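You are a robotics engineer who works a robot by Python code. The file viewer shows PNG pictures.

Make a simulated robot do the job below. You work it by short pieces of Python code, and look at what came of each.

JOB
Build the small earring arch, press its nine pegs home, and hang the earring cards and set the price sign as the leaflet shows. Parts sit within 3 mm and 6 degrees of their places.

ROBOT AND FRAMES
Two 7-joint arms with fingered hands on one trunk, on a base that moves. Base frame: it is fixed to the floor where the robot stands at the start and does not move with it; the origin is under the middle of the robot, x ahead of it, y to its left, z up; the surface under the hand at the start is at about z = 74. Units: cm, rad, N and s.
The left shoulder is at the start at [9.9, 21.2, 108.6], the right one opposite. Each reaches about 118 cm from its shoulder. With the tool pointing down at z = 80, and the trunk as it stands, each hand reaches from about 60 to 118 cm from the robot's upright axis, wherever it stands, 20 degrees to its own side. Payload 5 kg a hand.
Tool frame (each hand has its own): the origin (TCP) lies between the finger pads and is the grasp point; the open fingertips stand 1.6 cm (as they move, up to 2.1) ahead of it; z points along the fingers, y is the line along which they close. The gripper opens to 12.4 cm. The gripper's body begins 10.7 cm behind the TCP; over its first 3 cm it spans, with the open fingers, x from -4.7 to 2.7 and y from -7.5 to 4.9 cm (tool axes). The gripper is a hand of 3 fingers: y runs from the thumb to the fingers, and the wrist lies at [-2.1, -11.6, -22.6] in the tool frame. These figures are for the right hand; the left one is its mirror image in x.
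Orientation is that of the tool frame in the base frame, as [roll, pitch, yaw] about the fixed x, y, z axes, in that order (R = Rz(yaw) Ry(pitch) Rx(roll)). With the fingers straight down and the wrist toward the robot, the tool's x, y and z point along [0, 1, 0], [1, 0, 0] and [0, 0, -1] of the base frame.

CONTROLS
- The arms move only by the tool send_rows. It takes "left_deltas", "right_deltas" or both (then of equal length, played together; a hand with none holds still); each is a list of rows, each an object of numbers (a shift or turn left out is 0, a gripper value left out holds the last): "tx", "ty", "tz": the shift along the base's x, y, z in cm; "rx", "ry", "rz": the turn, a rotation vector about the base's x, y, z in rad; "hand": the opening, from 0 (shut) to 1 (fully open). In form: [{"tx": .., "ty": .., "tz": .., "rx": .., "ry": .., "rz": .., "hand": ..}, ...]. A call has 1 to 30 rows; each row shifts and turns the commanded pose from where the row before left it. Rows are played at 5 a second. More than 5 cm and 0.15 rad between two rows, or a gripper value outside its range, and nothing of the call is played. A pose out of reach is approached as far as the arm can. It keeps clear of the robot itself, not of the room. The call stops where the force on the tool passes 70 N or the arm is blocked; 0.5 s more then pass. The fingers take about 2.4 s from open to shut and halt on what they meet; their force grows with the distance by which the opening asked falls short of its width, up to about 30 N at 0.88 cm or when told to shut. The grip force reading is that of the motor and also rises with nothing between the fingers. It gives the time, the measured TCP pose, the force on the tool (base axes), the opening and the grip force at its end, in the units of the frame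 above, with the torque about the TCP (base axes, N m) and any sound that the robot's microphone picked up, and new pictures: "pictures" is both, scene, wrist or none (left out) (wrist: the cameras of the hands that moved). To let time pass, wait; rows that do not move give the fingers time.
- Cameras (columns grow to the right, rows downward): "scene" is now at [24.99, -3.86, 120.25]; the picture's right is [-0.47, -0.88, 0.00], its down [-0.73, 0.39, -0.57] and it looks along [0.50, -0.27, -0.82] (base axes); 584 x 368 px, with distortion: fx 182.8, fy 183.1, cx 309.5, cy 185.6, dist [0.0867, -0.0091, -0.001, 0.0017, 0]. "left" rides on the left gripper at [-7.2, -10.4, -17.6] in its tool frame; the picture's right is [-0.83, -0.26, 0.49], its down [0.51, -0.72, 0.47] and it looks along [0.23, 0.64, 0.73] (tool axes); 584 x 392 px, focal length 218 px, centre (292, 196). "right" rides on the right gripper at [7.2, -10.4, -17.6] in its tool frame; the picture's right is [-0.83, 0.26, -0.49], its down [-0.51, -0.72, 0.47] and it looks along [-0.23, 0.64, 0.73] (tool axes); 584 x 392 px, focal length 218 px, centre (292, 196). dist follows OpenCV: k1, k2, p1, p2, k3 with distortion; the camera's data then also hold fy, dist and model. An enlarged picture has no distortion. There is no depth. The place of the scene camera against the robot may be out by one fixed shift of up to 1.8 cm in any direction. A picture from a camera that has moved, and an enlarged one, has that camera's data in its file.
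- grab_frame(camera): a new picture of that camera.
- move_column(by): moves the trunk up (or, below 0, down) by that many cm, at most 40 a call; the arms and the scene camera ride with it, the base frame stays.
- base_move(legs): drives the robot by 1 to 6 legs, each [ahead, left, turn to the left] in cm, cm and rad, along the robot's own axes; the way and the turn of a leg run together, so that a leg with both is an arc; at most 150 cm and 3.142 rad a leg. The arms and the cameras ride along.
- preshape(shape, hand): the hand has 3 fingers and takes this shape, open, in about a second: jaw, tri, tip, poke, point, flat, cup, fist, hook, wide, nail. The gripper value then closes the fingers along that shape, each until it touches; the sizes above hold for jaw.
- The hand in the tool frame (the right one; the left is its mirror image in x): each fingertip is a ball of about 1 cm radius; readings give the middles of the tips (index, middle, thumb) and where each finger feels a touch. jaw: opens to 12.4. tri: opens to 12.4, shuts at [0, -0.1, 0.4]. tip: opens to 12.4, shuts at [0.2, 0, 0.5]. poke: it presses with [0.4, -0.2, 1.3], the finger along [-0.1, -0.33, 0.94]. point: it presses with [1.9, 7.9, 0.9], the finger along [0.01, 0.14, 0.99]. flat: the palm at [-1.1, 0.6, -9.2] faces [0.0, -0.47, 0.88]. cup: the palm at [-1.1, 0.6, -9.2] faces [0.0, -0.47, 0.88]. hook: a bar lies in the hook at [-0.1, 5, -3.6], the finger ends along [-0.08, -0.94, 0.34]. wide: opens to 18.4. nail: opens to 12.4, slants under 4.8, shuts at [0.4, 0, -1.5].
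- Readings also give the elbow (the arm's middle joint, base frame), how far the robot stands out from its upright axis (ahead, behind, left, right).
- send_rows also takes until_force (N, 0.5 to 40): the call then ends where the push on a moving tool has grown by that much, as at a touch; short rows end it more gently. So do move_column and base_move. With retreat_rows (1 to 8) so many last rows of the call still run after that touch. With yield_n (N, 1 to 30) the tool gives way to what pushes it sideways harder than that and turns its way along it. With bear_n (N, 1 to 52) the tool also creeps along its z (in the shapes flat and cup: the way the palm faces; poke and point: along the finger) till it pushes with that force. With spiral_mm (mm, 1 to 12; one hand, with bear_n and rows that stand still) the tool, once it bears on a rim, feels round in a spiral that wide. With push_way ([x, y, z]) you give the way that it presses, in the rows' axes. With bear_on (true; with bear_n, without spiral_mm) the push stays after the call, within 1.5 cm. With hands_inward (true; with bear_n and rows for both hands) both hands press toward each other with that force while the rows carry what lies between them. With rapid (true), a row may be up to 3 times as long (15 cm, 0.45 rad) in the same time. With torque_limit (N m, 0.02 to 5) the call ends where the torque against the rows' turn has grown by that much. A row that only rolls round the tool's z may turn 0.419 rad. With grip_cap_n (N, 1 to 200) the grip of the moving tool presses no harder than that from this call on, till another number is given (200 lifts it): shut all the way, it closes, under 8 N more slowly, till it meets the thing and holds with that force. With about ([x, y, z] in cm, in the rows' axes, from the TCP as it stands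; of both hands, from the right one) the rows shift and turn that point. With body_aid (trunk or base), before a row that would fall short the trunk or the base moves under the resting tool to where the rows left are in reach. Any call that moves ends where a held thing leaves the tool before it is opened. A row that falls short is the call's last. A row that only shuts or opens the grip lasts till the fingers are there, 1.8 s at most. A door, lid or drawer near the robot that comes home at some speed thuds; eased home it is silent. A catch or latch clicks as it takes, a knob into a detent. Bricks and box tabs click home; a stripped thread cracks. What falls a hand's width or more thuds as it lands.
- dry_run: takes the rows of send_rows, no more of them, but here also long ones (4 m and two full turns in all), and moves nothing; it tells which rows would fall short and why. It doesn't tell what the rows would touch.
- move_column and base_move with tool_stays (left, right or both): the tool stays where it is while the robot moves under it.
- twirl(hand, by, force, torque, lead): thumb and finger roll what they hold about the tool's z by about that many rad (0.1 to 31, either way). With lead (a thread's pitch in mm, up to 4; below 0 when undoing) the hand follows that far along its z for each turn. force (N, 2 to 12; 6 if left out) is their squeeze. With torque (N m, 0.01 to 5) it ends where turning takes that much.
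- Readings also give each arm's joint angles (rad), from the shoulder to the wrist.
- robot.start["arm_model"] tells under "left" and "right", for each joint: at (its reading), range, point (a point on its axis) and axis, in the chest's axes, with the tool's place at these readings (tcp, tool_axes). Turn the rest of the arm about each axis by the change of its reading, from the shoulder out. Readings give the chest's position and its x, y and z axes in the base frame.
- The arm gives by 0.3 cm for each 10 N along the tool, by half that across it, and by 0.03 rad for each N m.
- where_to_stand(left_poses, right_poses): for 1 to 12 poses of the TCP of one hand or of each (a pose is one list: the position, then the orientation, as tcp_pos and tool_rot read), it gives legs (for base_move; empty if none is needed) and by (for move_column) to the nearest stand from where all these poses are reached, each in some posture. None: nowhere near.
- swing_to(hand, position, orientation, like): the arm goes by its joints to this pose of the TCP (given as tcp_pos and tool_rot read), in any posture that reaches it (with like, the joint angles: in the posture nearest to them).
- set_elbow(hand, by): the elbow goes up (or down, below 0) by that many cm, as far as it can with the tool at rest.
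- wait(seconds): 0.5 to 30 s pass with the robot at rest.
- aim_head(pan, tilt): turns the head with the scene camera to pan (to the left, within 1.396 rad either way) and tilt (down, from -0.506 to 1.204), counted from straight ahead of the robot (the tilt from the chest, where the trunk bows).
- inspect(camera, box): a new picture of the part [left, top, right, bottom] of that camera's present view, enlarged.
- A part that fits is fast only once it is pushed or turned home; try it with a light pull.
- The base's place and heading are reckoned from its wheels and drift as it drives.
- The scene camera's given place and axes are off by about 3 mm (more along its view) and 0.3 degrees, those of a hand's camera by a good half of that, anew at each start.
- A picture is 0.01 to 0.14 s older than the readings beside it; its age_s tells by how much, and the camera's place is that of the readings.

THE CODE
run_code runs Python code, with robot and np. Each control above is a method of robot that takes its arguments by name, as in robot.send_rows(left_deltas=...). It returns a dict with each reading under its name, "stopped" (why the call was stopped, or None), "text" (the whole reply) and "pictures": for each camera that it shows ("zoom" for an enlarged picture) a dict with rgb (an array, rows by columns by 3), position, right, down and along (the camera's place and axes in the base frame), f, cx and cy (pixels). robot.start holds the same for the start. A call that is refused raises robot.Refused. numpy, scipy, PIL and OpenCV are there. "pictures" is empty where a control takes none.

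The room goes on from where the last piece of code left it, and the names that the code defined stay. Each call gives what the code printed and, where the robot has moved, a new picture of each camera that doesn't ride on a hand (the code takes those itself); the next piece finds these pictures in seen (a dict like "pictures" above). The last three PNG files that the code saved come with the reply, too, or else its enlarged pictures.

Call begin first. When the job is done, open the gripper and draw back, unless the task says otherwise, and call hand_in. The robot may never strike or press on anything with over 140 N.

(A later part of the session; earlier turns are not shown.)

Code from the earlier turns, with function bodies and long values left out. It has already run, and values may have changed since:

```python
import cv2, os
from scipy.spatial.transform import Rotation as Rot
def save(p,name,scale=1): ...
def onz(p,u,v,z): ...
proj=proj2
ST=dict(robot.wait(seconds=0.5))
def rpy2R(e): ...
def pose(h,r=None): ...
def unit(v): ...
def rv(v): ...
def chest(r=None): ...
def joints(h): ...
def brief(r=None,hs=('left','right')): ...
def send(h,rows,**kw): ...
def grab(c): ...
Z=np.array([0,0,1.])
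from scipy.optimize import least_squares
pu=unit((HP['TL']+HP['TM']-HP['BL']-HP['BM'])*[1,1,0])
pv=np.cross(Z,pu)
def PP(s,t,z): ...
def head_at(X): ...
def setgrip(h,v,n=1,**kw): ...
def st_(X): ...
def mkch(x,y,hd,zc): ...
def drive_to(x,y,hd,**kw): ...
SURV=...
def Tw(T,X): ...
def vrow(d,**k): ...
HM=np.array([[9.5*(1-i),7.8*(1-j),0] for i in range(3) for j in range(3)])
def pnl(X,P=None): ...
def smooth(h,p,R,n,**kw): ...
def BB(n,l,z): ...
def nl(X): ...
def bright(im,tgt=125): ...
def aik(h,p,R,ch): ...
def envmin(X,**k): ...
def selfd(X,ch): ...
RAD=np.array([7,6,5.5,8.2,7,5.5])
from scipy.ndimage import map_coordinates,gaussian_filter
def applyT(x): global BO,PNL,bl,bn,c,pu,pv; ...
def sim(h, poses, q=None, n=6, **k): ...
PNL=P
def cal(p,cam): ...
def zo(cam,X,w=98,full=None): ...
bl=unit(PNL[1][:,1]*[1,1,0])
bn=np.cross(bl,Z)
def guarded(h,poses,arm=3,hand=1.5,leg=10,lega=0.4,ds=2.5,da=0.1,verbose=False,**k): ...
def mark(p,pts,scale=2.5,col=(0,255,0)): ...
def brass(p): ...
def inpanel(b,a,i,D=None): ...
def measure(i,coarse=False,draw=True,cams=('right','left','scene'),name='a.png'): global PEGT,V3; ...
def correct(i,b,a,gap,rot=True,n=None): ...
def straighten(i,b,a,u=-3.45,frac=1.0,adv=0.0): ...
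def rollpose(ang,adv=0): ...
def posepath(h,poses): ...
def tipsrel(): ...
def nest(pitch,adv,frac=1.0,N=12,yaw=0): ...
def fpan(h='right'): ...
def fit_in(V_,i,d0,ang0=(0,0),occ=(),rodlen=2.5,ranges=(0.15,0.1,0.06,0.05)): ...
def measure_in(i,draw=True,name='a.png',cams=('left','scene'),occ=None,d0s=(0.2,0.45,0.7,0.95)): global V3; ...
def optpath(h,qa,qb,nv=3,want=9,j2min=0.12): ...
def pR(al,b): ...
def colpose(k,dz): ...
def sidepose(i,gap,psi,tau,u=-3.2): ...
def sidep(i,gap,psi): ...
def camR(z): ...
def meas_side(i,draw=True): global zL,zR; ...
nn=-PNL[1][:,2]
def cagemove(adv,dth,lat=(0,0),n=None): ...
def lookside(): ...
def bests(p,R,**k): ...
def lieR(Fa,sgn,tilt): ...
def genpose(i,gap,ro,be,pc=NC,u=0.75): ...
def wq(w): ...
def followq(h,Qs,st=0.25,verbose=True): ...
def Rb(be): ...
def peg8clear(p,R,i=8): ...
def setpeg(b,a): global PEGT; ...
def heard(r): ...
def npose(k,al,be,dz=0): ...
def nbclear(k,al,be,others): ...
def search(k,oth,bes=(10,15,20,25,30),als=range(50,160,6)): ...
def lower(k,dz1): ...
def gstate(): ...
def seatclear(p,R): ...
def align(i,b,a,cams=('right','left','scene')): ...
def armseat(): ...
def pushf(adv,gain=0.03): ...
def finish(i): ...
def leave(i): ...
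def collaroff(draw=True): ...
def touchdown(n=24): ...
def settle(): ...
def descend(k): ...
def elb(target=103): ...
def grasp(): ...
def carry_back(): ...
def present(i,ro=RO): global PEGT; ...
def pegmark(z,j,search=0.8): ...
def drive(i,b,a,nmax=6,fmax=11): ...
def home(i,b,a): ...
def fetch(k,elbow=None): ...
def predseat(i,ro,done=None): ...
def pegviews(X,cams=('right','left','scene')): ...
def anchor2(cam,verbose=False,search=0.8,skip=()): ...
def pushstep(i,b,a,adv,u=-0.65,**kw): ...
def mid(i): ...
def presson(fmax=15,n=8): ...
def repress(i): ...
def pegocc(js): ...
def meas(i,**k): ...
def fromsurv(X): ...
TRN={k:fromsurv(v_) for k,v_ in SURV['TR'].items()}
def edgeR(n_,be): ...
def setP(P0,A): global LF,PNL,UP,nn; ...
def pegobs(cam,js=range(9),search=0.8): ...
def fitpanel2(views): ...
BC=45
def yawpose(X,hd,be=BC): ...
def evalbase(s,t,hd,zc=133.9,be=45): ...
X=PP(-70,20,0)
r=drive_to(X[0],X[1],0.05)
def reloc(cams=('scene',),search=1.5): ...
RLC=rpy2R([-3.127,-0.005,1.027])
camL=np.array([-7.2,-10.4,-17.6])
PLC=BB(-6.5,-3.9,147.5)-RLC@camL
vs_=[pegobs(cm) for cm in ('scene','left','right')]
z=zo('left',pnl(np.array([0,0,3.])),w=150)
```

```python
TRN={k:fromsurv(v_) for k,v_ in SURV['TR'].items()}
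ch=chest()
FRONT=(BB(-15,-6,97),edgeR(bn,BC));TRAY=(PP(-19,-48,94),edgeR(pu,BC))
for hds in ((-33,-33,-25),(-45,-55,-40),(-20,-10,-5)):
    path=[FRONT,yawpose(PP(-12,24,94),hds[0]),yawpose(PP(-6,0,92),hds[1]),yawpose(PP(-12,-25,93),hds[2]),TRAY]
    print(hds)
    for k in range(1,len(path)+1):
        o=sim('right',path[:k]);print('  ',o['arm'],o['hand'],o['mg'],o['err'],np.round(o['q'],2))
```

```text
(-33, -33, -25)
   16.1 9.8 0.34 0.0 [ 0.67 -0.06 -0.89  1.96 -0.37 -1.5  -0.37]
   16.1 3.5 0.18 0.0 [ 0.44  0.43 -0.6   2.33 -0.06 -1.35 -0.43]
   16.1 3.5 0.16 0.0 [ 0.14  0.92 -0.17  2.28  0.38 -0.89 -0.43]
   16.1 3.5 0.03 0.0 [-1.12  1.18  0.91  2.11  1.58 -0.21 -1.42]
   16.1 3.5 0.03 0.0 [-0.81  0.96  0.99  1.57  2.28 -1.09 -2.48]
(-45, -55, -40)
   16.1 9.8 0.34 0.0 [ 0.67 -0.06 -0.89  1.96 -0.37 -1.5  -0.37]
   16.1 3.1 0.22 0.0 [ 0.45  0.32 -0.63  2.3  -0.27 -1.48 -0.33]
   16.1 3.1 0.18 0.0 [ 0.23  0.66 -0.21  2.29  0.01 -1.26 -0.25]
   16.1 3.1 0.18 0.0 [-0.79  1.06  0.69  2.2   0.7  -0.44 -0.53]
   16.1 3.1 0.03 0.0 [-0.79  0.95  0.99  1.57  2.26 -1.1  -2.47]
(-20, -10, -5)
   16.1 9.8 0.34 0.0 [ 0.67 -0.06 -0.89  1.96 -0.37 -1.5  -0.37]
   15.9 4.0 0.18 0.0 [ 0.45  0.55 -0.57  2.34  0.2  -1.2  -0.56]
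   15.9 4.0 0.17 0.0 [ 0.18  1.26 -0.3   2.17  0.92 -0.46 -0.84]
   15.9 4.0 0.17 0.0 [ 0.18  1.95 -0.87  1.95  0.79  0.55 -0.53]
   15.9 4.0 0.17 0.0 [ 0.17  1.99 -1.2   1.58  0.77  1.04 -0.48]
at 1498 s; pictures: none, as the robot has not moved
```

```python
ROUTE=[FRONT,yawpose(PP(-13,24,94),-20),yawpose(PP(-7,0,92),-10),yawpose(PP(-13,-25,93),-5),TRAY]
guarded('right',ROUTE,arm=4,hand=2.5,leg=9,verbose=True)
head_at(TRN['t1L'])
pr=cal(grab('right'),'right');zs=zo('scene',TRN['t1L'],w=120)
save(np.hstack([mark(pr,list(TRN.values()),1.5)[:552],mark(zs,list(TRN.values()),1.5)]),'a.png')
```

```text
[ 0.71 -0.03 -0.93  1.96 -0.35 -1.52 -0.31] (15.6, 9.9) pred 16.2
   [ 0.69  0.2  -0.9   2.15 -0.18 -1.48 -0.31] (14.5, 6.2) pred 15.1
   [ 0.63  0.42 -0.82  2.27 -0.01 -1.36 -0.36] (16.3, 5.4) pred 14.8
   [ 0.54  0.66 -0.71  2.35  0.17 -1.19 -0.39] (19.1, 12.1) pred 17.5
   [ 0.46  0.9  -0.61  2.35  0.35 -0.95 -0.42] (22.6, 18.9) pred 19.4
   [ 0.39  1.15 -0.54  2.3   0.53 -0.66 -0.46] (25.4, 18.0) pred 23.2
   [ 0.35  1.39 -0.56  2.2   0.72 -0.35 -0.56] (25.2, 17.2) pred 25.0
   [ 0.51  1.64 -0.88  2.16  0.25 -0.04 -0.02] (25.5, 17.4) pred 25.5
   [ 0.79  1.77 -1.23  2.09  0.27  0.2  -0.08] (22.7, 17.2) pred 22.7
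   [ 0.8   1.85 -1.31  1.97  0.28  0.43 -0.13] (22.3, 14.4) pred 22.3
   [ 0.81  1.91 -1.4   1.86  0.33  0.59 -0.18] (22.7, 13.7) pred 22.4
   [ 0.81  1.94 -1.47  1.73  0.35  0.74 -0.2 ] (23.5, 12.6) pred 22.9
   [ 0.8   1.94 -1.52  1.58  0.38  0.89 -0.2 ] (24.4, 13.3) pred 23.7
Traceback (most recent call last):
  File "code254", line 5, in <module>
    save(np.hstack([mark(pr,list(TRN.values()),1.5)[:552],mark(zs,list(TRN.values()),1.5)]),'a.png')
         ~~~~~~~~~^^^^^^^^^^^^^^^^^^^^^^^^^^^^^^^^^^^^^^^^^^^^^^^^^^^^^^^^^^^^^^^^^^^^^^^^^
ValueError: all the input array dimensions except for the concatenation axis must match exactly, but along dimension 0, the array at index 0 has size 552 and the array at index 1 has size 558
at 1518 s; pictures: scene, 4794_zoom.png
```

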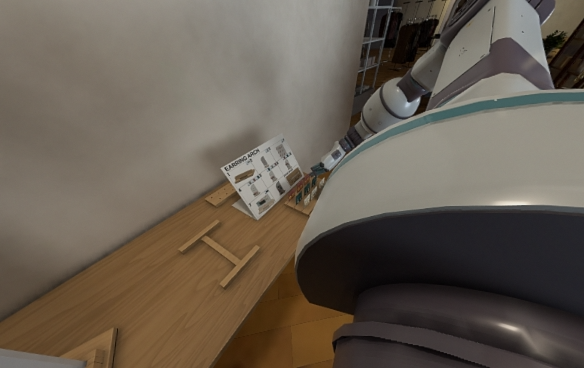

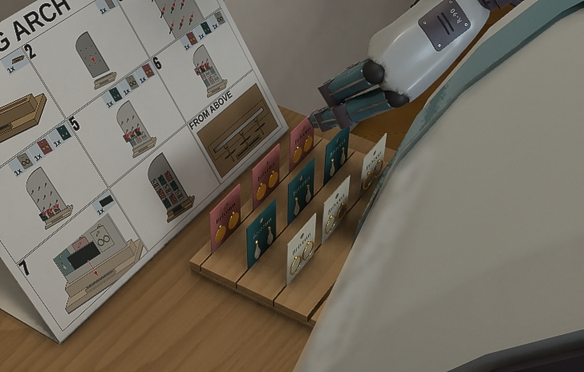

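```python
save(mark(pr,list(TRN.values()),2.5),'a.png');print(ST['right_elbow'])
```

```text
[-15.85, -65.06, 145.78]
at 1518 s; pictures: a.png
```

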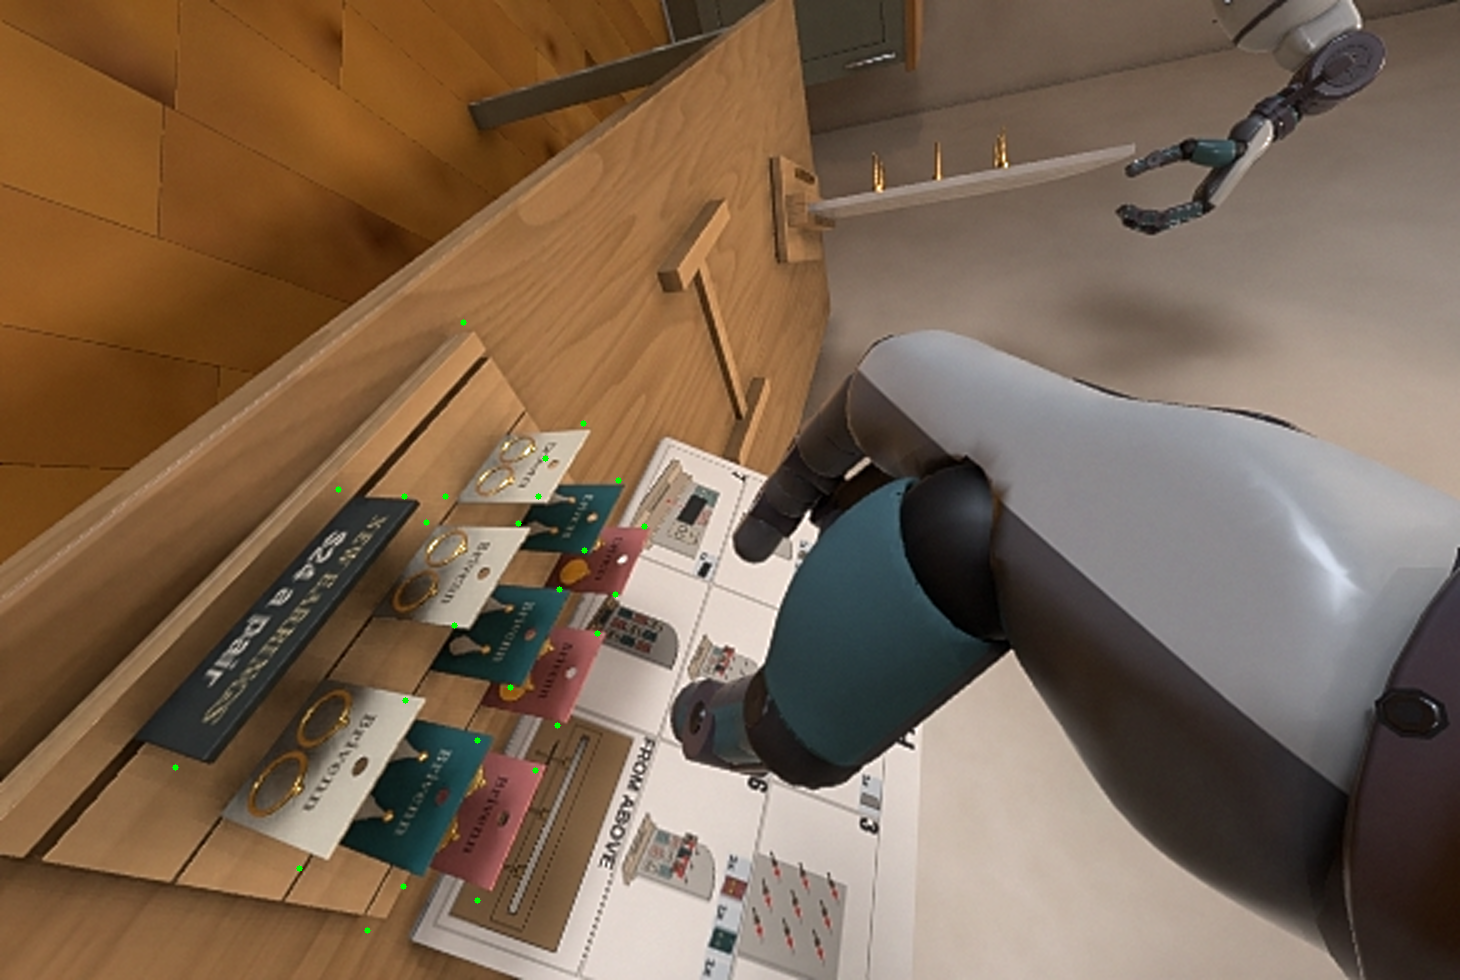

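```python
def cardc(k): return (TRN[k+'L']+TRN[k+'R'])/2
za=zo('right',cardc('c2')-Z*2.2+pu*0.5+pv*0.4,w=130);zb=zo('right',cardc('t1')-Z*1.5+pu*0.5+pv*0.4,w=130)
save(bright(za['rgb'],130),'a.png',2.5);save(bright(zb['rgb'],130),'b.png',2.5)
```

```text
at 1518 s; pictures: a.png, b.png
```

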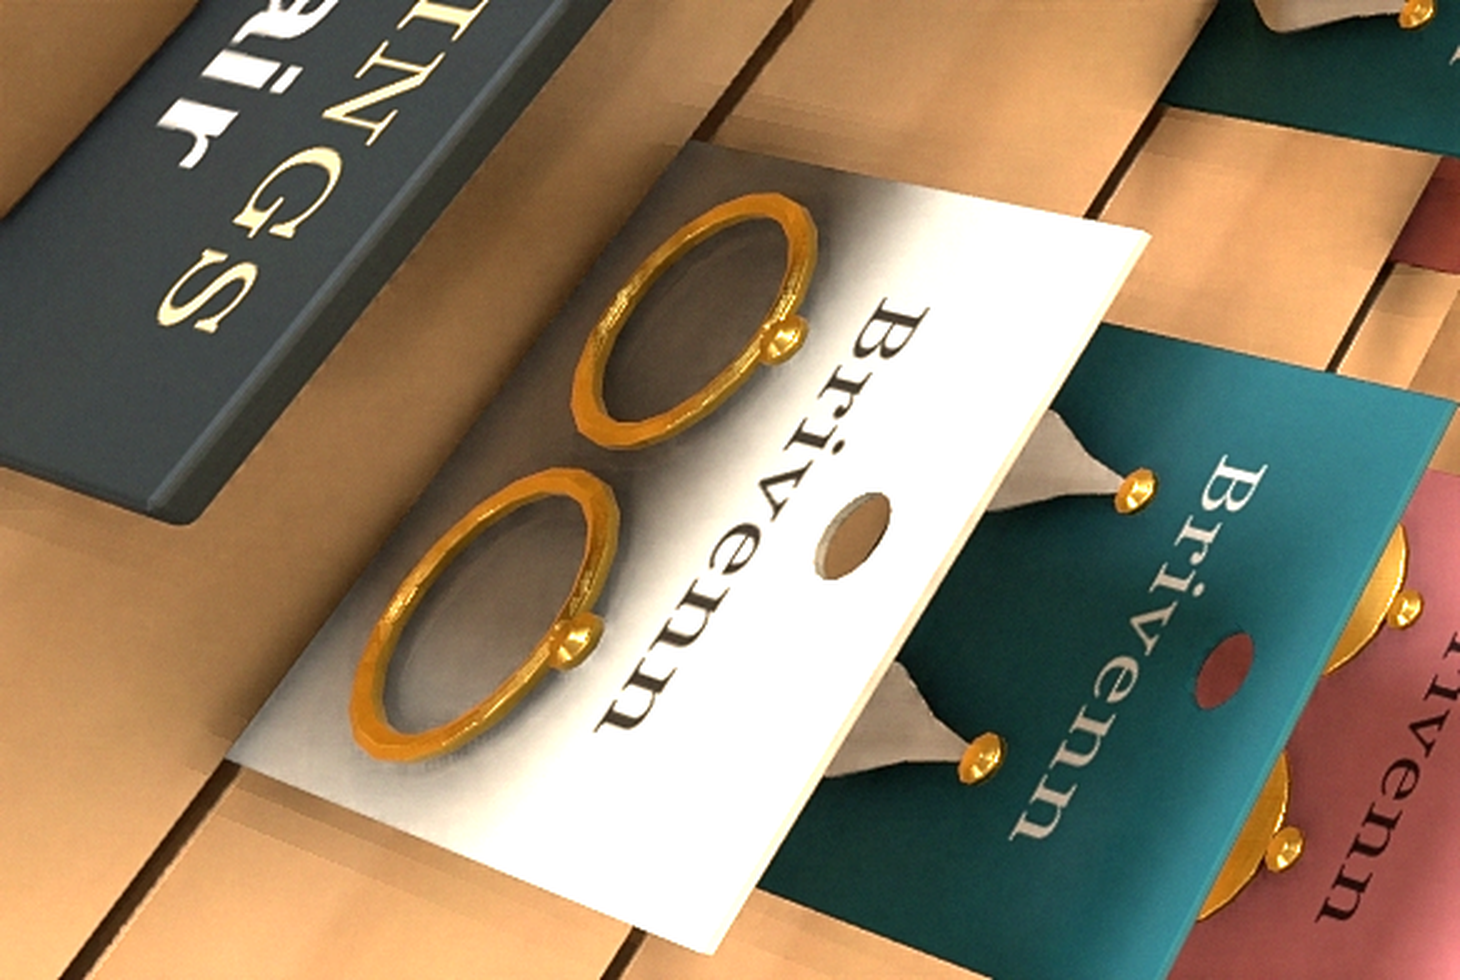

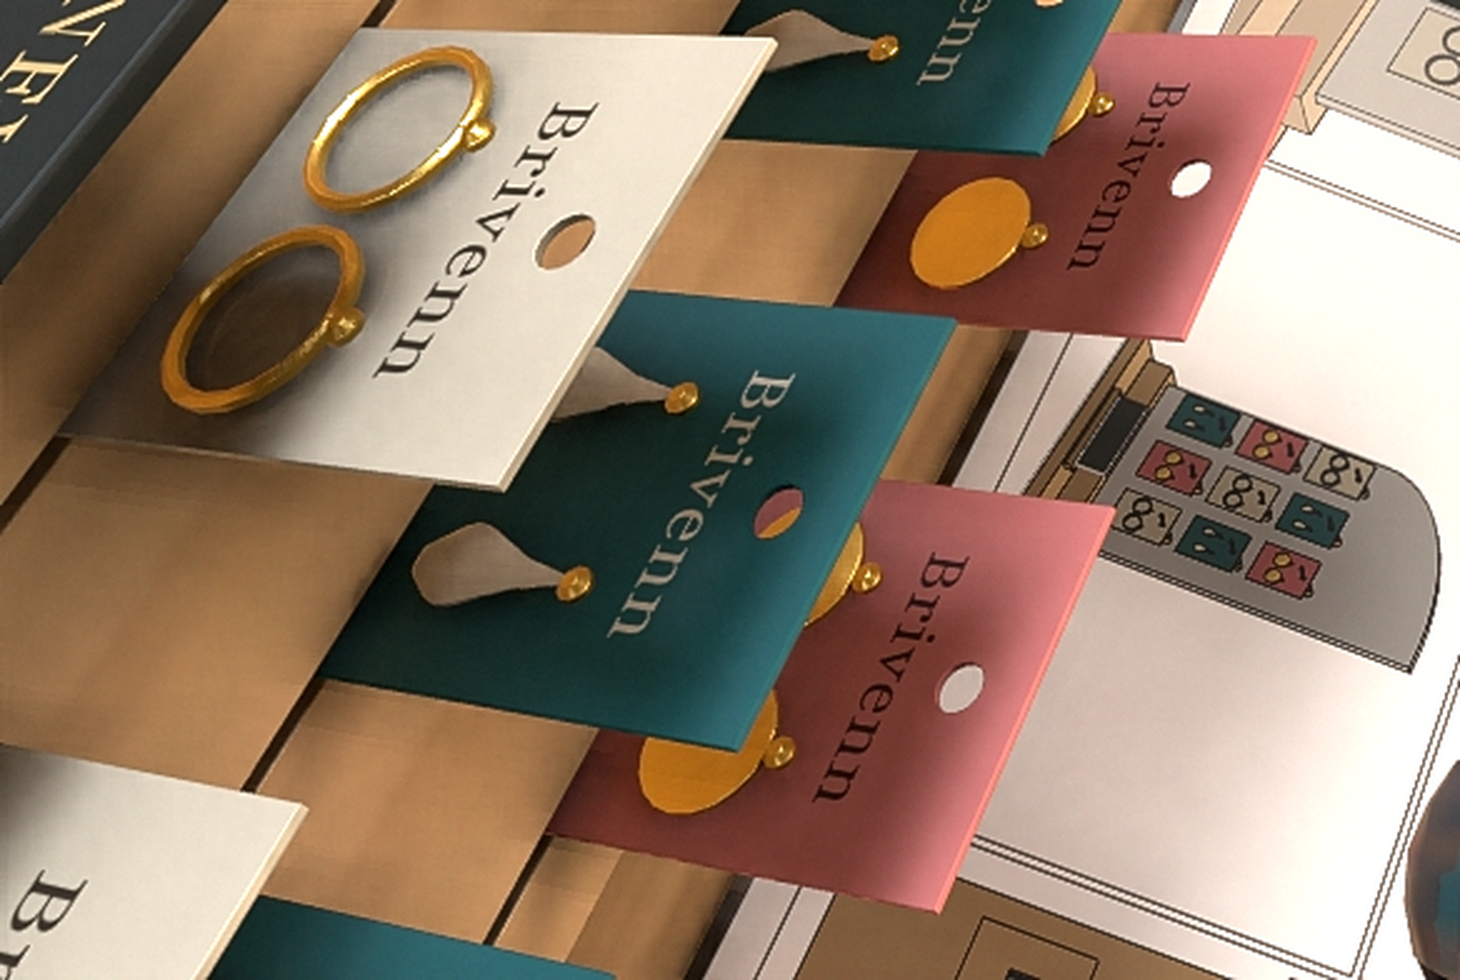

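```python
CD=dict(W=5.5,top=1.0,H=7.0,T=0.1,r=0.32)
def lab(p):
    if '_l' not in p:
        im=gaussian_filter(np.asarray(p['rgb']).astype(np.float32),(0.7,0.7,0));L=np.log(im+12);m=L.mean(2,keepdims=True)
        p['_l']=np.concatenate([m*0.8,(L-m)*2.0],2)
    return p['_l']
def cardsil(v,O,A,D,vis=6.0,bottom=False,step=0.2,hole=True):
    # silhouette samples: kind, parameter, face sign, image point, outward normal
    out=[]
    def loc(kind,t,sg,D):
        w=D['W']/2;o=sg*D['T']/2
        if kind==0: return np.stack([np.full_like(t,D['top']),t,o+0*t],1)
        if kind in(1,2): return np.stack([t,np.full_like(t,w if kind==1 else -w),o+0*t],1)
        if kind==3: return np.stack([np.full_like(t,D['top']-D['H']),t,o+0*t],1)
        return np.stack([D['r']*np.cos(t),D['r']*np.sin(t),o+0*t],1)
    for kind in (0,1,2)+((3,) if bottom else ())+((4,) if hole else ()):
        t=np.arange(-2.6,2.61,step) if kind in(0,3) else np.arange(0.85,1.0-vis,-step) if kind<3 else np.arange(20)*np.pi/10
        nl_=[(1,0,0),(0,1,0),(0,-1,0),(-1,0,0)][kind] if kind<4 else None
        nl_=np.tile(nl_,(len(t),1)) if kind<4 else -np.stack([np.cos(t),np.sin(t),0*t],1)
        P_=loc(kind,t,0,D)@A.T+O;toc=v['position']-P_
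        face=np.sign(toc@A[:,2]);sg=np.where((toc*(nl_@A.T)).sum(1)>0,-face,face)
        U=proj(v,loc(kind,t,sg,D)@A.T+O);Tn=proj(v,loc(kind,t+0.01,sg,D)@A.T+O)-U;N=np.stack([Tn[:,1],-Tn[:,0]],1);N/=np.linalg.norm(N,axis=1,keepdims=True)+1e-12
        s_=np.sign(((proj(v,(loc(kind,t,sg,D)+nl_*0.02)@A.T+O)-U)*N).sum(1));N*=s_[:,None]
        out.append((kind,t,sg,U,N))
    return out,loc
def fitcard(views,O,A,D=None,free=(),vis=6.0,bottom=False,ranges=(0.3,0.15,0.07,0.05),occ=(),prior=None,hole=True):
    D=dict(D or CD);O0,A0=O,A
    for rg in ranges:
        ob=[];tot=0
        for v in views:
            S_,loc=cardsil(v,O,A,D,vis,bottom,hole=hole);k_=((O-v['position'])@v['along'])/v['f'];L=lab(v);H_,W_=L.shape[:2]
            for kind,t,sg,U,N in S_:
                r_=min(rg,0.12) if kind==4 else rg;o=np.arange(-r_/k_-1,r_/k_+1.01,0.33);Pp=U[:,None]+N[:,None]*o[None,:,None]-0.5
                pr_=np.stack([map_coordinates(L[...,c_],[Pp[...,1],Pp[...,0]],order=1,mode='nearest') for c_ in range(4)],-1)
                g=np.linalg.norm(np.gradient(gaussian_filter(pr_,(0,1.5,0)),axis=1),axis=2)*3;j=g.argmax(1)
                ok=(g[np.arange(len(j)),j]>0.04)&(j>0)&(j<len(o)-1)&(U[:,0]>3)&(U[:,0]<W_-3)&(U[:,1]>3)&(U[:,1]<H_-3)
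                if len(occ):
                    X=loc(kind,t,sg,D)@A.T+O;d=X-v['position'];L_=np.linalg.norm(d,axis=1);d/=L_[:,None]
                    for cc,rr in occ: ok&=~((np.linalg.norm(np.cross(cc-v['position'],d),axis=1)<rr)&((cc-v['position'])@d.T<L_+rr))
                if kind==4 and rg>0.2: continue
                tot+=len(t)
                if ok.any(): ob.append((v,kind,t[ok],sg[ok],(U+N*o[j][:,None])[ok],N[ok],k_))
        def mk(x):
            D2=dict(D)
            for i,k in enumerate(free): D2[k]=D[k]+x[6+i]
            return O+x[:3],rv(x[3:6])@A,D2
        def f(x):
            O2,A2,D2=mk(x);r=[((proj(v,loc(kind,t,sg,D2)@A2.T+O2)-T_)*N).sum(1)*k_ for v,kind,t,sg,T_,N,k_ in ob]
            pp=prior or (0.01,0.05)
            return np.concatenate(r+[(O2-O0)*pp[0],Rot.from_matrix(A2@A0.T).as_rotvec()*pp[1],x[6:]*0.02])
        s=least_squares(f,np.zeros(6+len(free)),loss='cauchy',f_scale=max(rg/5,0.012));O,A,D=mk(s.x)
    r=s.fun[:-6-len(free)];return O,A,D,float(np.median(np.abs(r))),int((np.abs(r)<0.03).sum())
def drawcard(v,O,A,D=None,vis=6.0,bottom=False,scale=1.5,pts=None):
    im=cv2.resize(bright(v['rgb'],115),None,fx=scale,fy=scale,interpolation=cv2.INTER_CUBIC)
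    for kind,t,sg,U,N in cardsil(v,O,A,D or CD,vis,bottom)[0]:
        for u in U*scale-0.5: cv2.circle(im,(int(round(u[0])),int(round(u[1]))),1,(0,255,0),-1)
    if pts is not None:
        for u in proj(v,pts)*scale-0.5: cv2.circle(im,(int(round(u[0])),int(round(u[1]))),3,(255,0,0),-1)
    return im
def cardframe(L,R_):
    l=unit((L-R_)*[1,1,0]);A=np.column_stack([Z,l,np.cross(Z,l)]);return (L+R_)/2-Z*1.0,A
print(np.linalg.det(PNL[1]))
obsC={'c2':(za,(1147,233),(711,953)),'c1':(zb,(772,38),(500,489)),'t1':(zb,(955,319),(740,750)),'p0':(zb,(1314,37),(1185,339)),'p1':(zb,(1114,507),(939,911))}
for k,(v_,uL,uR) in obsC.items():
    L_=onz(v_,uL[0]/2.5,uL[1]/2.5,82.5);R_=onz(v_,uR[0]/2.5,uR[1]/2.5,82.5);O,A=cardframe(L_,R_)
    O2,A2,D2,e,n=fitcard([v_],O,A);print(k,round(np.linalg.norm(L_-R_),2),np.round(st_(O)-st_(cardc(k)),2),np.round(O2-O,2),np.round(np.degrees(Rot.from_matrix(A2@A.T).as_rotvec()),1),round(e,3),n)
    if k=='c1': save(drawcard(v_,O2,A2,scale=2.5),'a.png')
```

```text
0.9999999999999984
c2 5.47 [ 0.86  0.42 -1.05] [ 0.08 -0.01 -0.02] [-0.5 -3.2 -0.5] 0.004 88
c1 5.47 [ 0.75  0.32 -1.02] [-0.09 -0.04  0.14] [-2.3  0.6 -2.8] 0.01 88
t1 5.44 [ 0.73  0.4  -0.99] [ 0.41  0.09 -0.27] [ 0.1 -4.8  0.5] 0.008 90
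p0 5.41 [ 0.61  0.35 -0.99] [-0.93 -0.48  0.6 ] [-2.   2.8 -5. ] 0.011 79
p1 5.46 [ 0.67  0.42 -0.97] [-0.4  -0.1   0.22] [-1.8  6.1 -4.7] 0.007 82
at 1518 s; pictures: a.png
```

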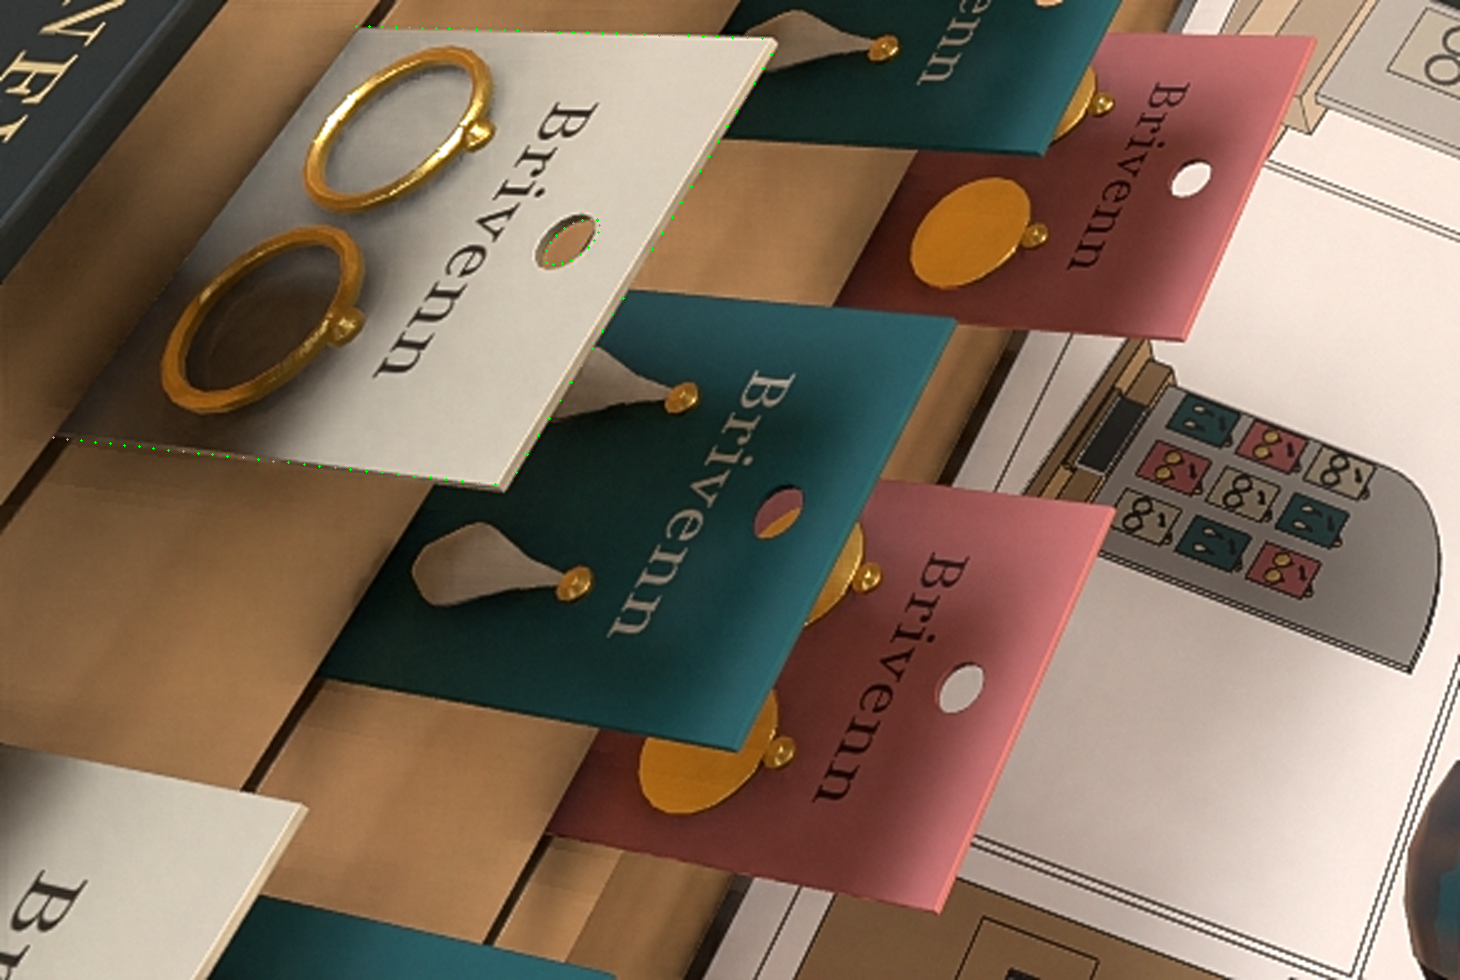

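```python
KS=['c0','c1','c2','t0','t1','t2','p0','p1','p2']
CARDS={k:cardframe(TRN[k+'L']+pu*0.72+pv*0.38,TRN[k+'R']+pu*0.72+pv*0.38) for k in KS}
for k in KS: CARDS[k]=(np.r_[CARDS[k][0][:2],81.5],CARDS[k][1])
def cardviews(ks,cam='right',w=120):
    full=grab(cam);out={}
    for k in ks:
        X=CARDS[k][0]-Z*1.8;uv=proj(cal(full,cam),X)[0]
        if 10<uv[0]<574 and 10<uv[1]<382: out[k]=zo(cam,X,w=w,full=full)
    return out
def handocc(h='right'):
    p,R=pose(h);F=np.array(ST[h+'_fingertips']);i_,t_=F[0],F[2]
    L=[(i_,1.15),(i_+[0.1,0.5,-1.2],1.2),(i_+[0.2,0.8,-2.5],1.4),(i_+[0.5,0.8,-4.5],1.4),(t_,1.25),(t_+[0,-0.5,-1.2],1.3),(t_+[0,-1,-2.4],1.55),(t_+[0,-1,-4],1.5),(t_+[0,-1,-5.5],1.5),((-0.2,-5.6,-7),1.8),((-0.4,-5,-9),2.2),((-0.8,-4,-11),2.4),((-1.3,0.35,-3.9),1.5),((-1.4,2,-3.7),1.3),((-1.4,4,-3.6),1.6),((-1.25,-0.4,-5.7),1.1),((1.2,4,-7),1.5),((0.5,3,-10),2.6),((-1,0,-12),3)]
    return [(p+R@np.array(x_,float),r_) for x_,r_ in L]
CV=[(cardviews(KS),handocc())]
for ps in [(PP(-17,-34,95),edgeR(pu,55)),(PP(-9,-40,99),edgeR(unit(pu+pv*0.2),75))]:
    guarded('right',[ps],arm=4,hand=3);CV.append((cardviews(KS),handocc()));print(joints('right'),list(CV[-1][0]))
res_={}
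for k in KS:
    vs=[cv[k] for cv,oc in CV if k in cv]
    O2,A2,D2,e,n=fitcard(vs,*CARDS[k],vis=3.5,ranges=(0.35,0.2,0.12,0.08));res_[k]=(O2,A2)
    print(k,len(vs),np.round(st_(O2),2),np.round(O2-CARDS[k][0],2),'lean',round(np.degrees(A2[:,0]@pu),1),'yaw',round(np.degrees(A2[:,1]@pu),1),'roll',round(np.degrees(A2[2,1]),1),round(e,3),n)
save(np.vstack([np.hstack([drawcard(cv[k],*res_[k],vis=3.5,scale=1) if k in cv else np.zeros((392,584,3),np.uint8) for cv,oc in CV]) for k in ('c0','t1','p2')]),'a.png')
```

```text
[ 0.63  1.99 -1.25  1.89  0.24  0.59  0.07] ['c0', 'c1', 't0', 't1', 'p0']
[ 0.04  1.9  -0.52  1.41 -0.24  1.11  0.68] ['c0', 'c1', 't0', 't1', 't2', 'p0', 'p1']
c0 3 [-18.88 -40.17  81.21] [ 0.13 -0.27 -0.29] lean 0.3 yaw -2.1 roll -0.3 0.026 113
c1 3 [-18.67 -47.15  81.39] [ 0.19 -0.03 -0.11] lean -0.3 yaw -1.5 roll -0.6 0.016 129
c2 1 [-18.39 -55.79  81.26] [ 0.27 -0.01 -0.24] lean 7.1 yaw -2.4 roll 0.7 0.008 62
t0 3 [-14.03 -39.76  81.34] [ 0.07 -0.22 -0.16] lean 4.8 yaw -1.7 roll -0.1 0.047 103
t1 3 [-13.78 -47.67  81.3 ] [ 0.09 -0.11 -0.2 ] lean 4.4 yaw -1.4 roll -3.0 0.038 88
t2 2 [-13.66 -55.47  81.38] [ 0.17  0.04 -0.12] lean 3.1 yaw -1.5 roll -0.5 0.01 97
p0 3 [ -9.35 -39.54  81.37] [ 0.   -0.2  -0.13] lean 6.9 yaw -1.6 roll -0.2 0.042 98
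p1 2 [ -8.88 -47.36  81.37] [ 0.18  0.06 -0.13] lean -0.6 yaw -1.6 roll -0.2 0.011 96
p2 1 [ -8.83 -55.16  81.45] [ 0.21  0.06 -0.05] lean -3.1 yaw -1.7 roll 0.0 0.005 68
at 1522 s; pictures: scene, a.png
```

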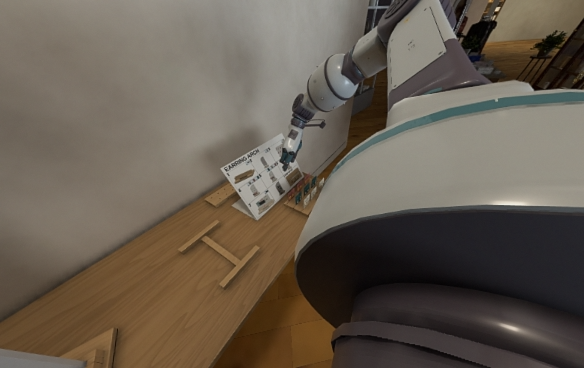

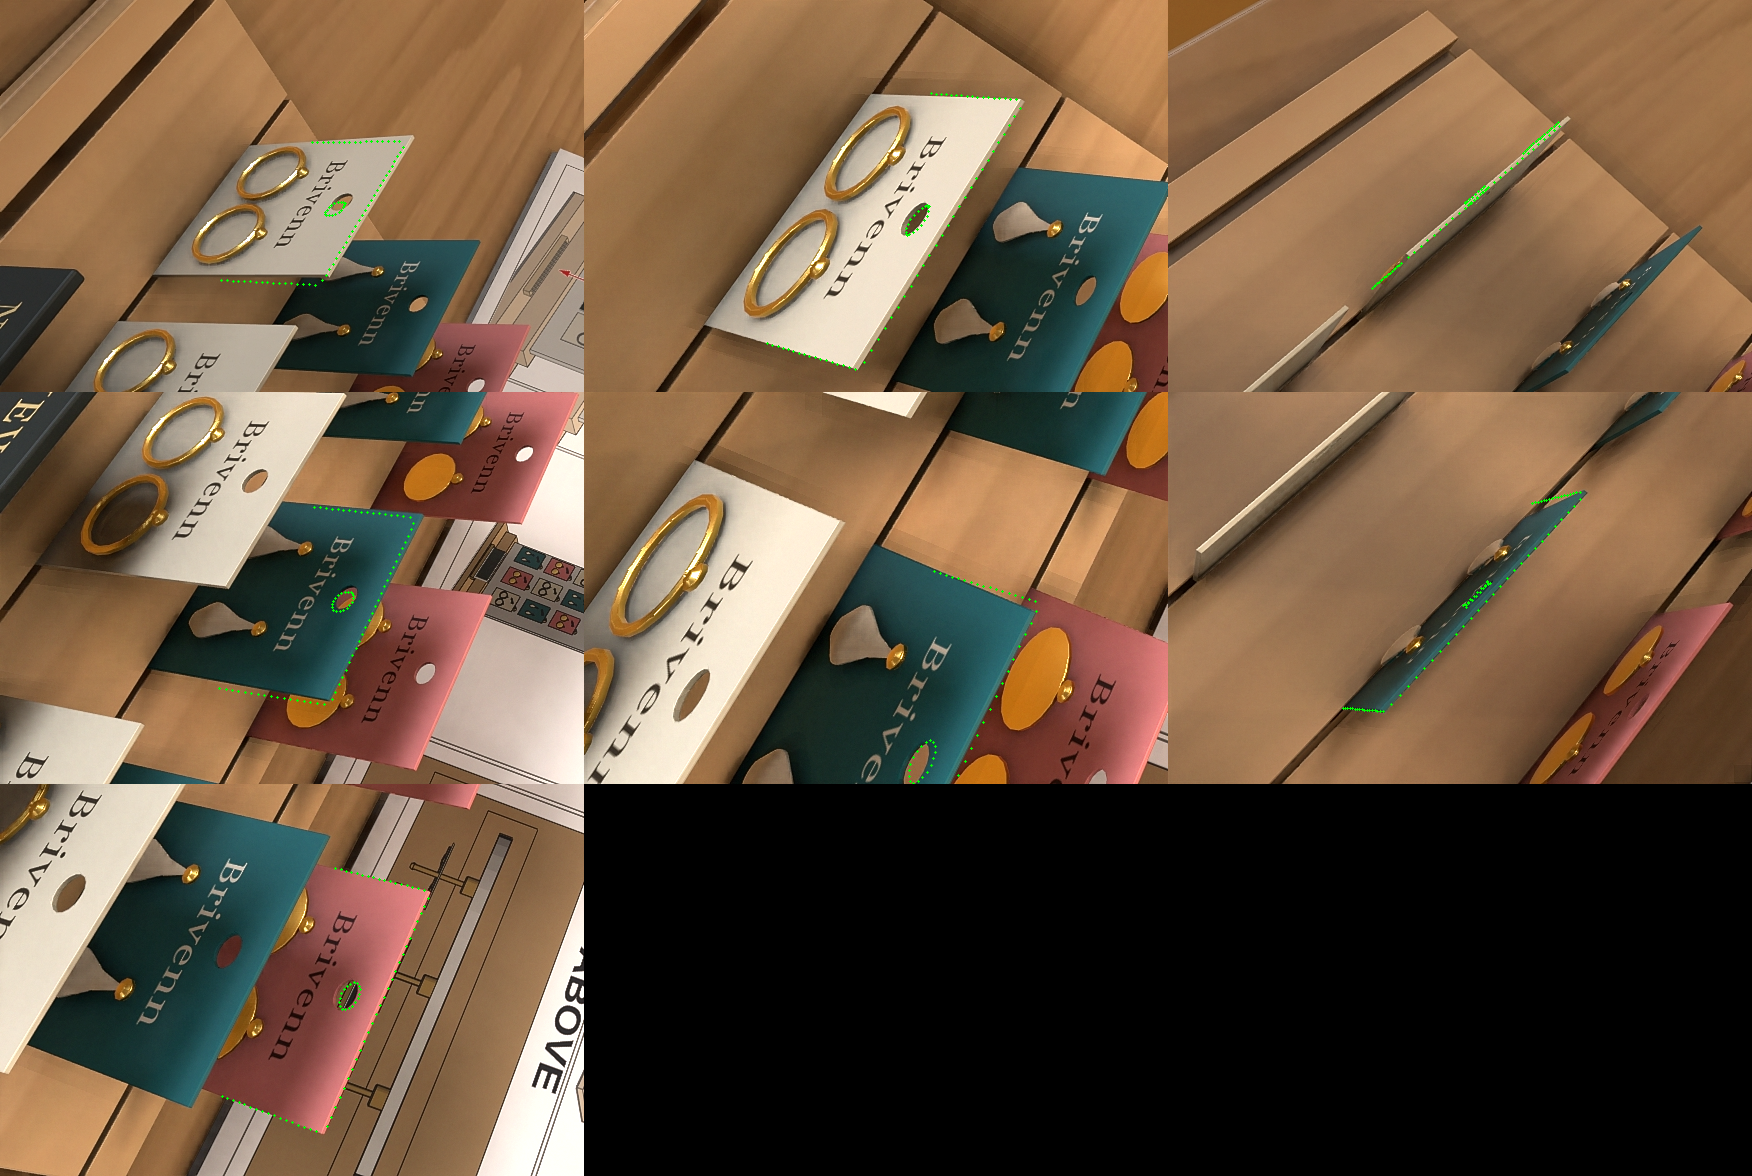

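```python
import inspect as _insp
brief()
print(joints('right'))
print({k:(np.round(st_(v[0]),2) if True else 0) for k,v in res_.items()})
print(CD, pu,pv,bn,bl,nn)
fr=grab('right');fs=grab('scene')
save(bright(fr['rgb']),'a.png',2);save(bright(fs['rgb']),'b.png',2)
```

```text
L p [ 63.75  20.42 129.67] rot [-3.125, -0.012, 1.022] F [-0.2, -0.1, -0.1] M [0.03, 0.03, -0.01] op 3.48 gf 0.1
R p [ 33.43 -67.27  98.82] rot [3.136, 0.26, -3.108] F [0.5, -0.5, 0.3] M [0.0, 0.01, 0.0] op 5.39 gf 0.0
  t 1522.5 stopped None | 
[ 0.04  1.9  -0.52  1.41 -0.24  1.11  0.68]
{'c0': array([-18.88, -40.17,  81.21]), 'c1': array([-18.67, -47.15,  81.39]), 'c2': array([-18.39, -55.79,  81.26]), 't0': array([-14.03, -39.76,  81.34]), 't1': array([-13.78, -47.67,  81.3 ]), 't2': array([-13.66, -55.47,  81.38]), 'p0': array([ -9.35, -39.54,  81.37]), 'p1': array([ -8.88, -47.36,  81.37]), 'p2': array([ -8.83, -55.16,  81.45])}
{'W': 5.5, 'top': 1.0, 'H': 7.0, 'T': 0.1, 'r': 0.32} [ 0.99 -0.16  0.  ] [0.16 0.99 0.  ] [ 0.83 -0.55  0.  ] [0.55 0.83 0.  ] [ 0.84 -0.55  0.02]
at 1522 s; pictures: a.png, b.png
```

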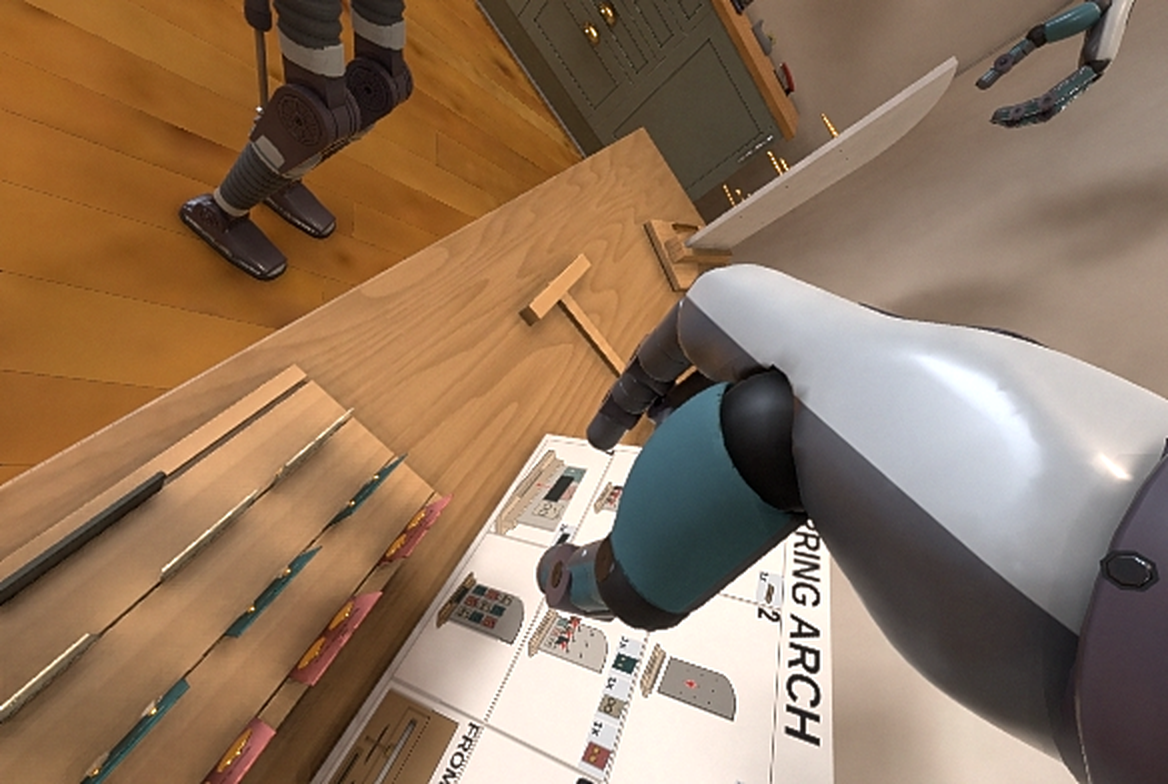

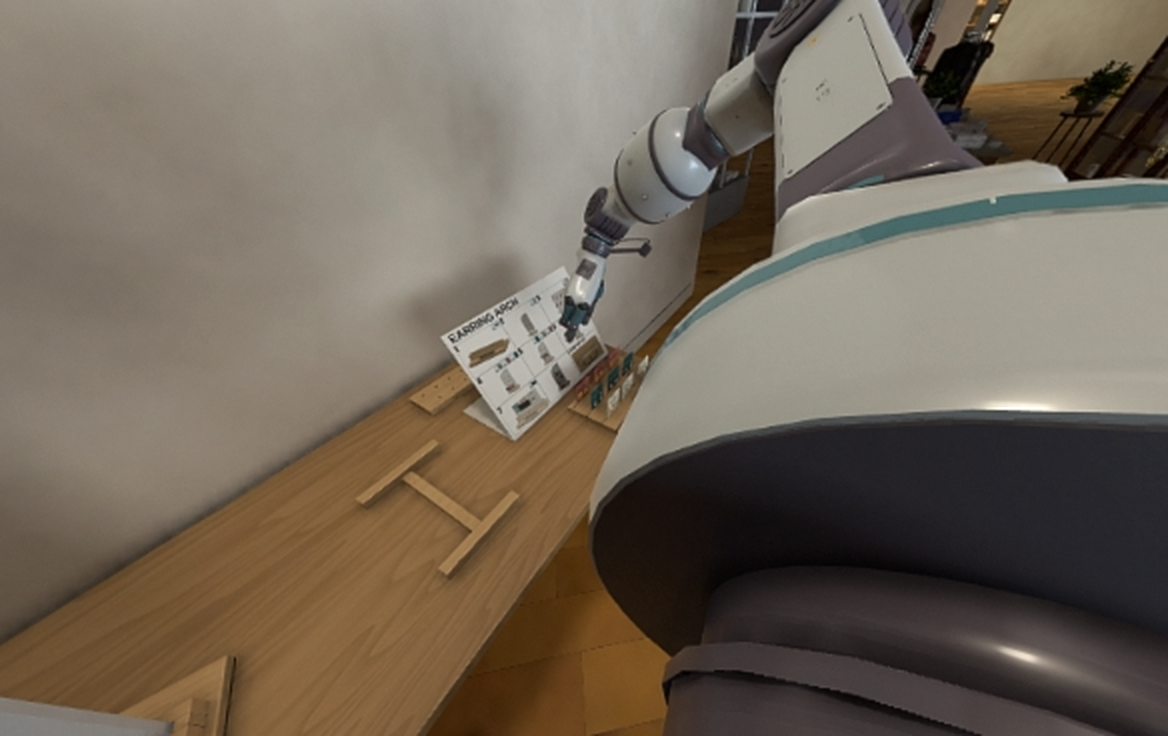

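```python
def tipS(op):
    i_=np.array([0,op/2+1,0.55]);t_=np.array([0,-op/2-1.05,0.33])
    L=[(i_,1.0),(i_+[0.1,0.4,-1.2],1.1),(i_+[0.2,0.7,-2.5],1.25),(i_+[0.5,0.8,-4.5],1.25),(t_,1.05),(t_+[0,-0.4,-1.2],1.15),(t_+[0,-0.9,-2.4],1.4),(t_+[0,-1,-4],1.4),(t_+[0,-1,-5.5],1.4),((-0.2,-5.6,-7),1.7),((-0.4,-5,-9),2.1),((-0.8,-4,-11),2.3),((-1.3,0.35,-3.9),1.3),((-1.4,2,-3.7),1.2),((-1.4,4,-3.6),1.4),((-1.25,-0.4,-5.7),1.0),((1.2,4,-7),1.4),((-1.8,4,-7),1.4),((0.5,3,-10),2.5),((-1.5,3,-10),2.2),((-1,0,-12),2.8),((-1,-3,-14),2.8),((7.4,-11,-18.3),2.0),((3.5,-9,-17),1.2)]
    return np.array([list(x)+[r] for x,r in L],float)
def carddist(X,O,A):
    Y=(X-O)@A;d=np.maximum(np.abs(Y-[-2.5,0,0])-[3.5,2.75,0.05],0);return np.linalg.norm(d,axis=1)
def grippose(O,A,be,dn=0.3):
    R=edgeR(-A[:,2],be);G=O-A[:,0]*dn;return G-R@np.array([0,-0.03,0.45]),R
print(res_['c2'][1].round(3))
nt=rv([0,0,np.radians(-1.6)])@pu;AT=np.column_stack([Z,np.cross(Z,nt),-nt])
print(AT.round(3),np.linalg.det(AT))
TC={k:(v[0]*[1,1,0]+Z*81.35,AT) for k,v in res_.items()}
for be in (40,45,50,55,60):
    out=[]
    for k in ['c2','t2','p2','t0']:
        p,R=grippose(*TC[k],be);S=tipS(6.0);X=S[:,:3]@R.T+p
        out.append({j:round(float((carddist(X,*TC[j])-S[:,3]).min()),2) for j in TC if j!=k and (carddist(X,*TC[j])-S[:,3]).min()<1.5})
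    AP=PNL[1];o2=[]
    for w_ in (3.38,4.8):
        O=pnl(HM[7]+[0,0,w_]);p,R=grippose(O,AP,be);X=S[:,:3]@R.T+p
        m=min((np.linalg.norm(X[:,None]-np.array([pnl(HM[i]+[0,0,u]) for u in np.linspace(0,6,13)])[None],axis=2).min(1)-S[:,3]-0.3).min() for i in range(9) if i!=7)
        o2.append(round(float(m),2))
    print(be,out,o2)
```

```text
[[ 0.12  0.12 -0.98]
 [-0.03  0.99  0.12]
 [ 0.99  0.01  0.12]]
[[ 0.    0.19 -0.98]
 [ 0.    0.98  0.19]
 [ 1.   -0.   -0.  ]] 0.9999999999999996
40 [{'c1': 0.39}, {'c1': 0.73, 'c2': 1.33, 't1': -0.3}, {'t1': 0.57, 't2': 1.38, 'p1': -0.25}, {'c0': 1.33, 'c1': 0.42, 't1': 0.19}] [1.47, 1.55]
45 [{'c1': 0.38}, {'c1': 1.09, 't1': -0.34}, {'t1': 0.95, 'p1': -0.29}, {'c1': 0.78, 't1': 0.19}] [1.54, 1.59]
50 [{'c1': 0.37}, {'c1': 1.46, 't1': -0.37}, {'t1': 1.33, 'p1': -0.33}, {'c1': 1.14, 't1': 0.18}] [1.53, 1.64]
55 [{'c1': 0.35}, {'t1': -0.41}, {'p1': -0.37}, {'c1': 1.49, 't1': 0.18}] [0.73, 1.69]
60 [{'c1': 0.31}, {'t1': -0.44}, {'p1': -0.41}, {'t1': 0.15}] [0.02, 1.32]
at 1522 s; pictures: none, as the robot has not moved
```

```python
BE=50
p,R=grippose(*TC['c2'],BE)
print(sim('right',[(p+Z*10,R),(p+Z*5,R),(p,R)]))
r=setgrip('right',0.54,grip_cap_n=4)
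guarded('right',[(p+Z*10,R)],arm=3,hand=1.5)
smooth('right',p+Z*4.5,R,6);robot.wait(seconds=0.5)
brief(hs=('right',));print(joints('right'),ST['right_fingertips'])
full=grab('right');save(bright(full['rgb']),'a.png',2)
v=zo('right',TC['c2'][0]-Z*1.5,w=130,full=full)
O,A,D,e,ni=fitcard([v],*TC['c2'],vis=5.5,occ=handocc(),prior=(0.02,0.3))
print(st_(O),A.round(3),e,ni)
save(drawcard(v,O,A,vis=5.5,scale=2),'b.png')
```

```text
{'arm': 13.3, 'hand': 0.7, 'mg': 0.68, 'err': 0.0, 'q': array([ 0.56,  1.65, -1.46,  1.15,  0.44,  1.06, -0.21])}
R p [ 21.46 -81.45  86.16] rot [-3.138, 0.697, 2.949] F [-0.6, 0.3, 0.5] M [0.02, -0.02, 0.0] op 6.41 gf 0.2
  t 1528.4 stopped None | 
[ 0.54  1.74 -1.41  1.23  0.43  1.05 -0.18] [[0.05, 4.31, 0.44], [-1.18, -0.38, -5.7], [-0.06, -4.34, 0.48]]
[-18.39 -55.96  81.44] [[-0.06  0.14 -0.99]
 [ 0.01  0.99  0.13]
 [ 1.   -0.   -0.06]] 0.004982106813559215 81
at 1529 s; pictures: scene, a.png, b.png
```

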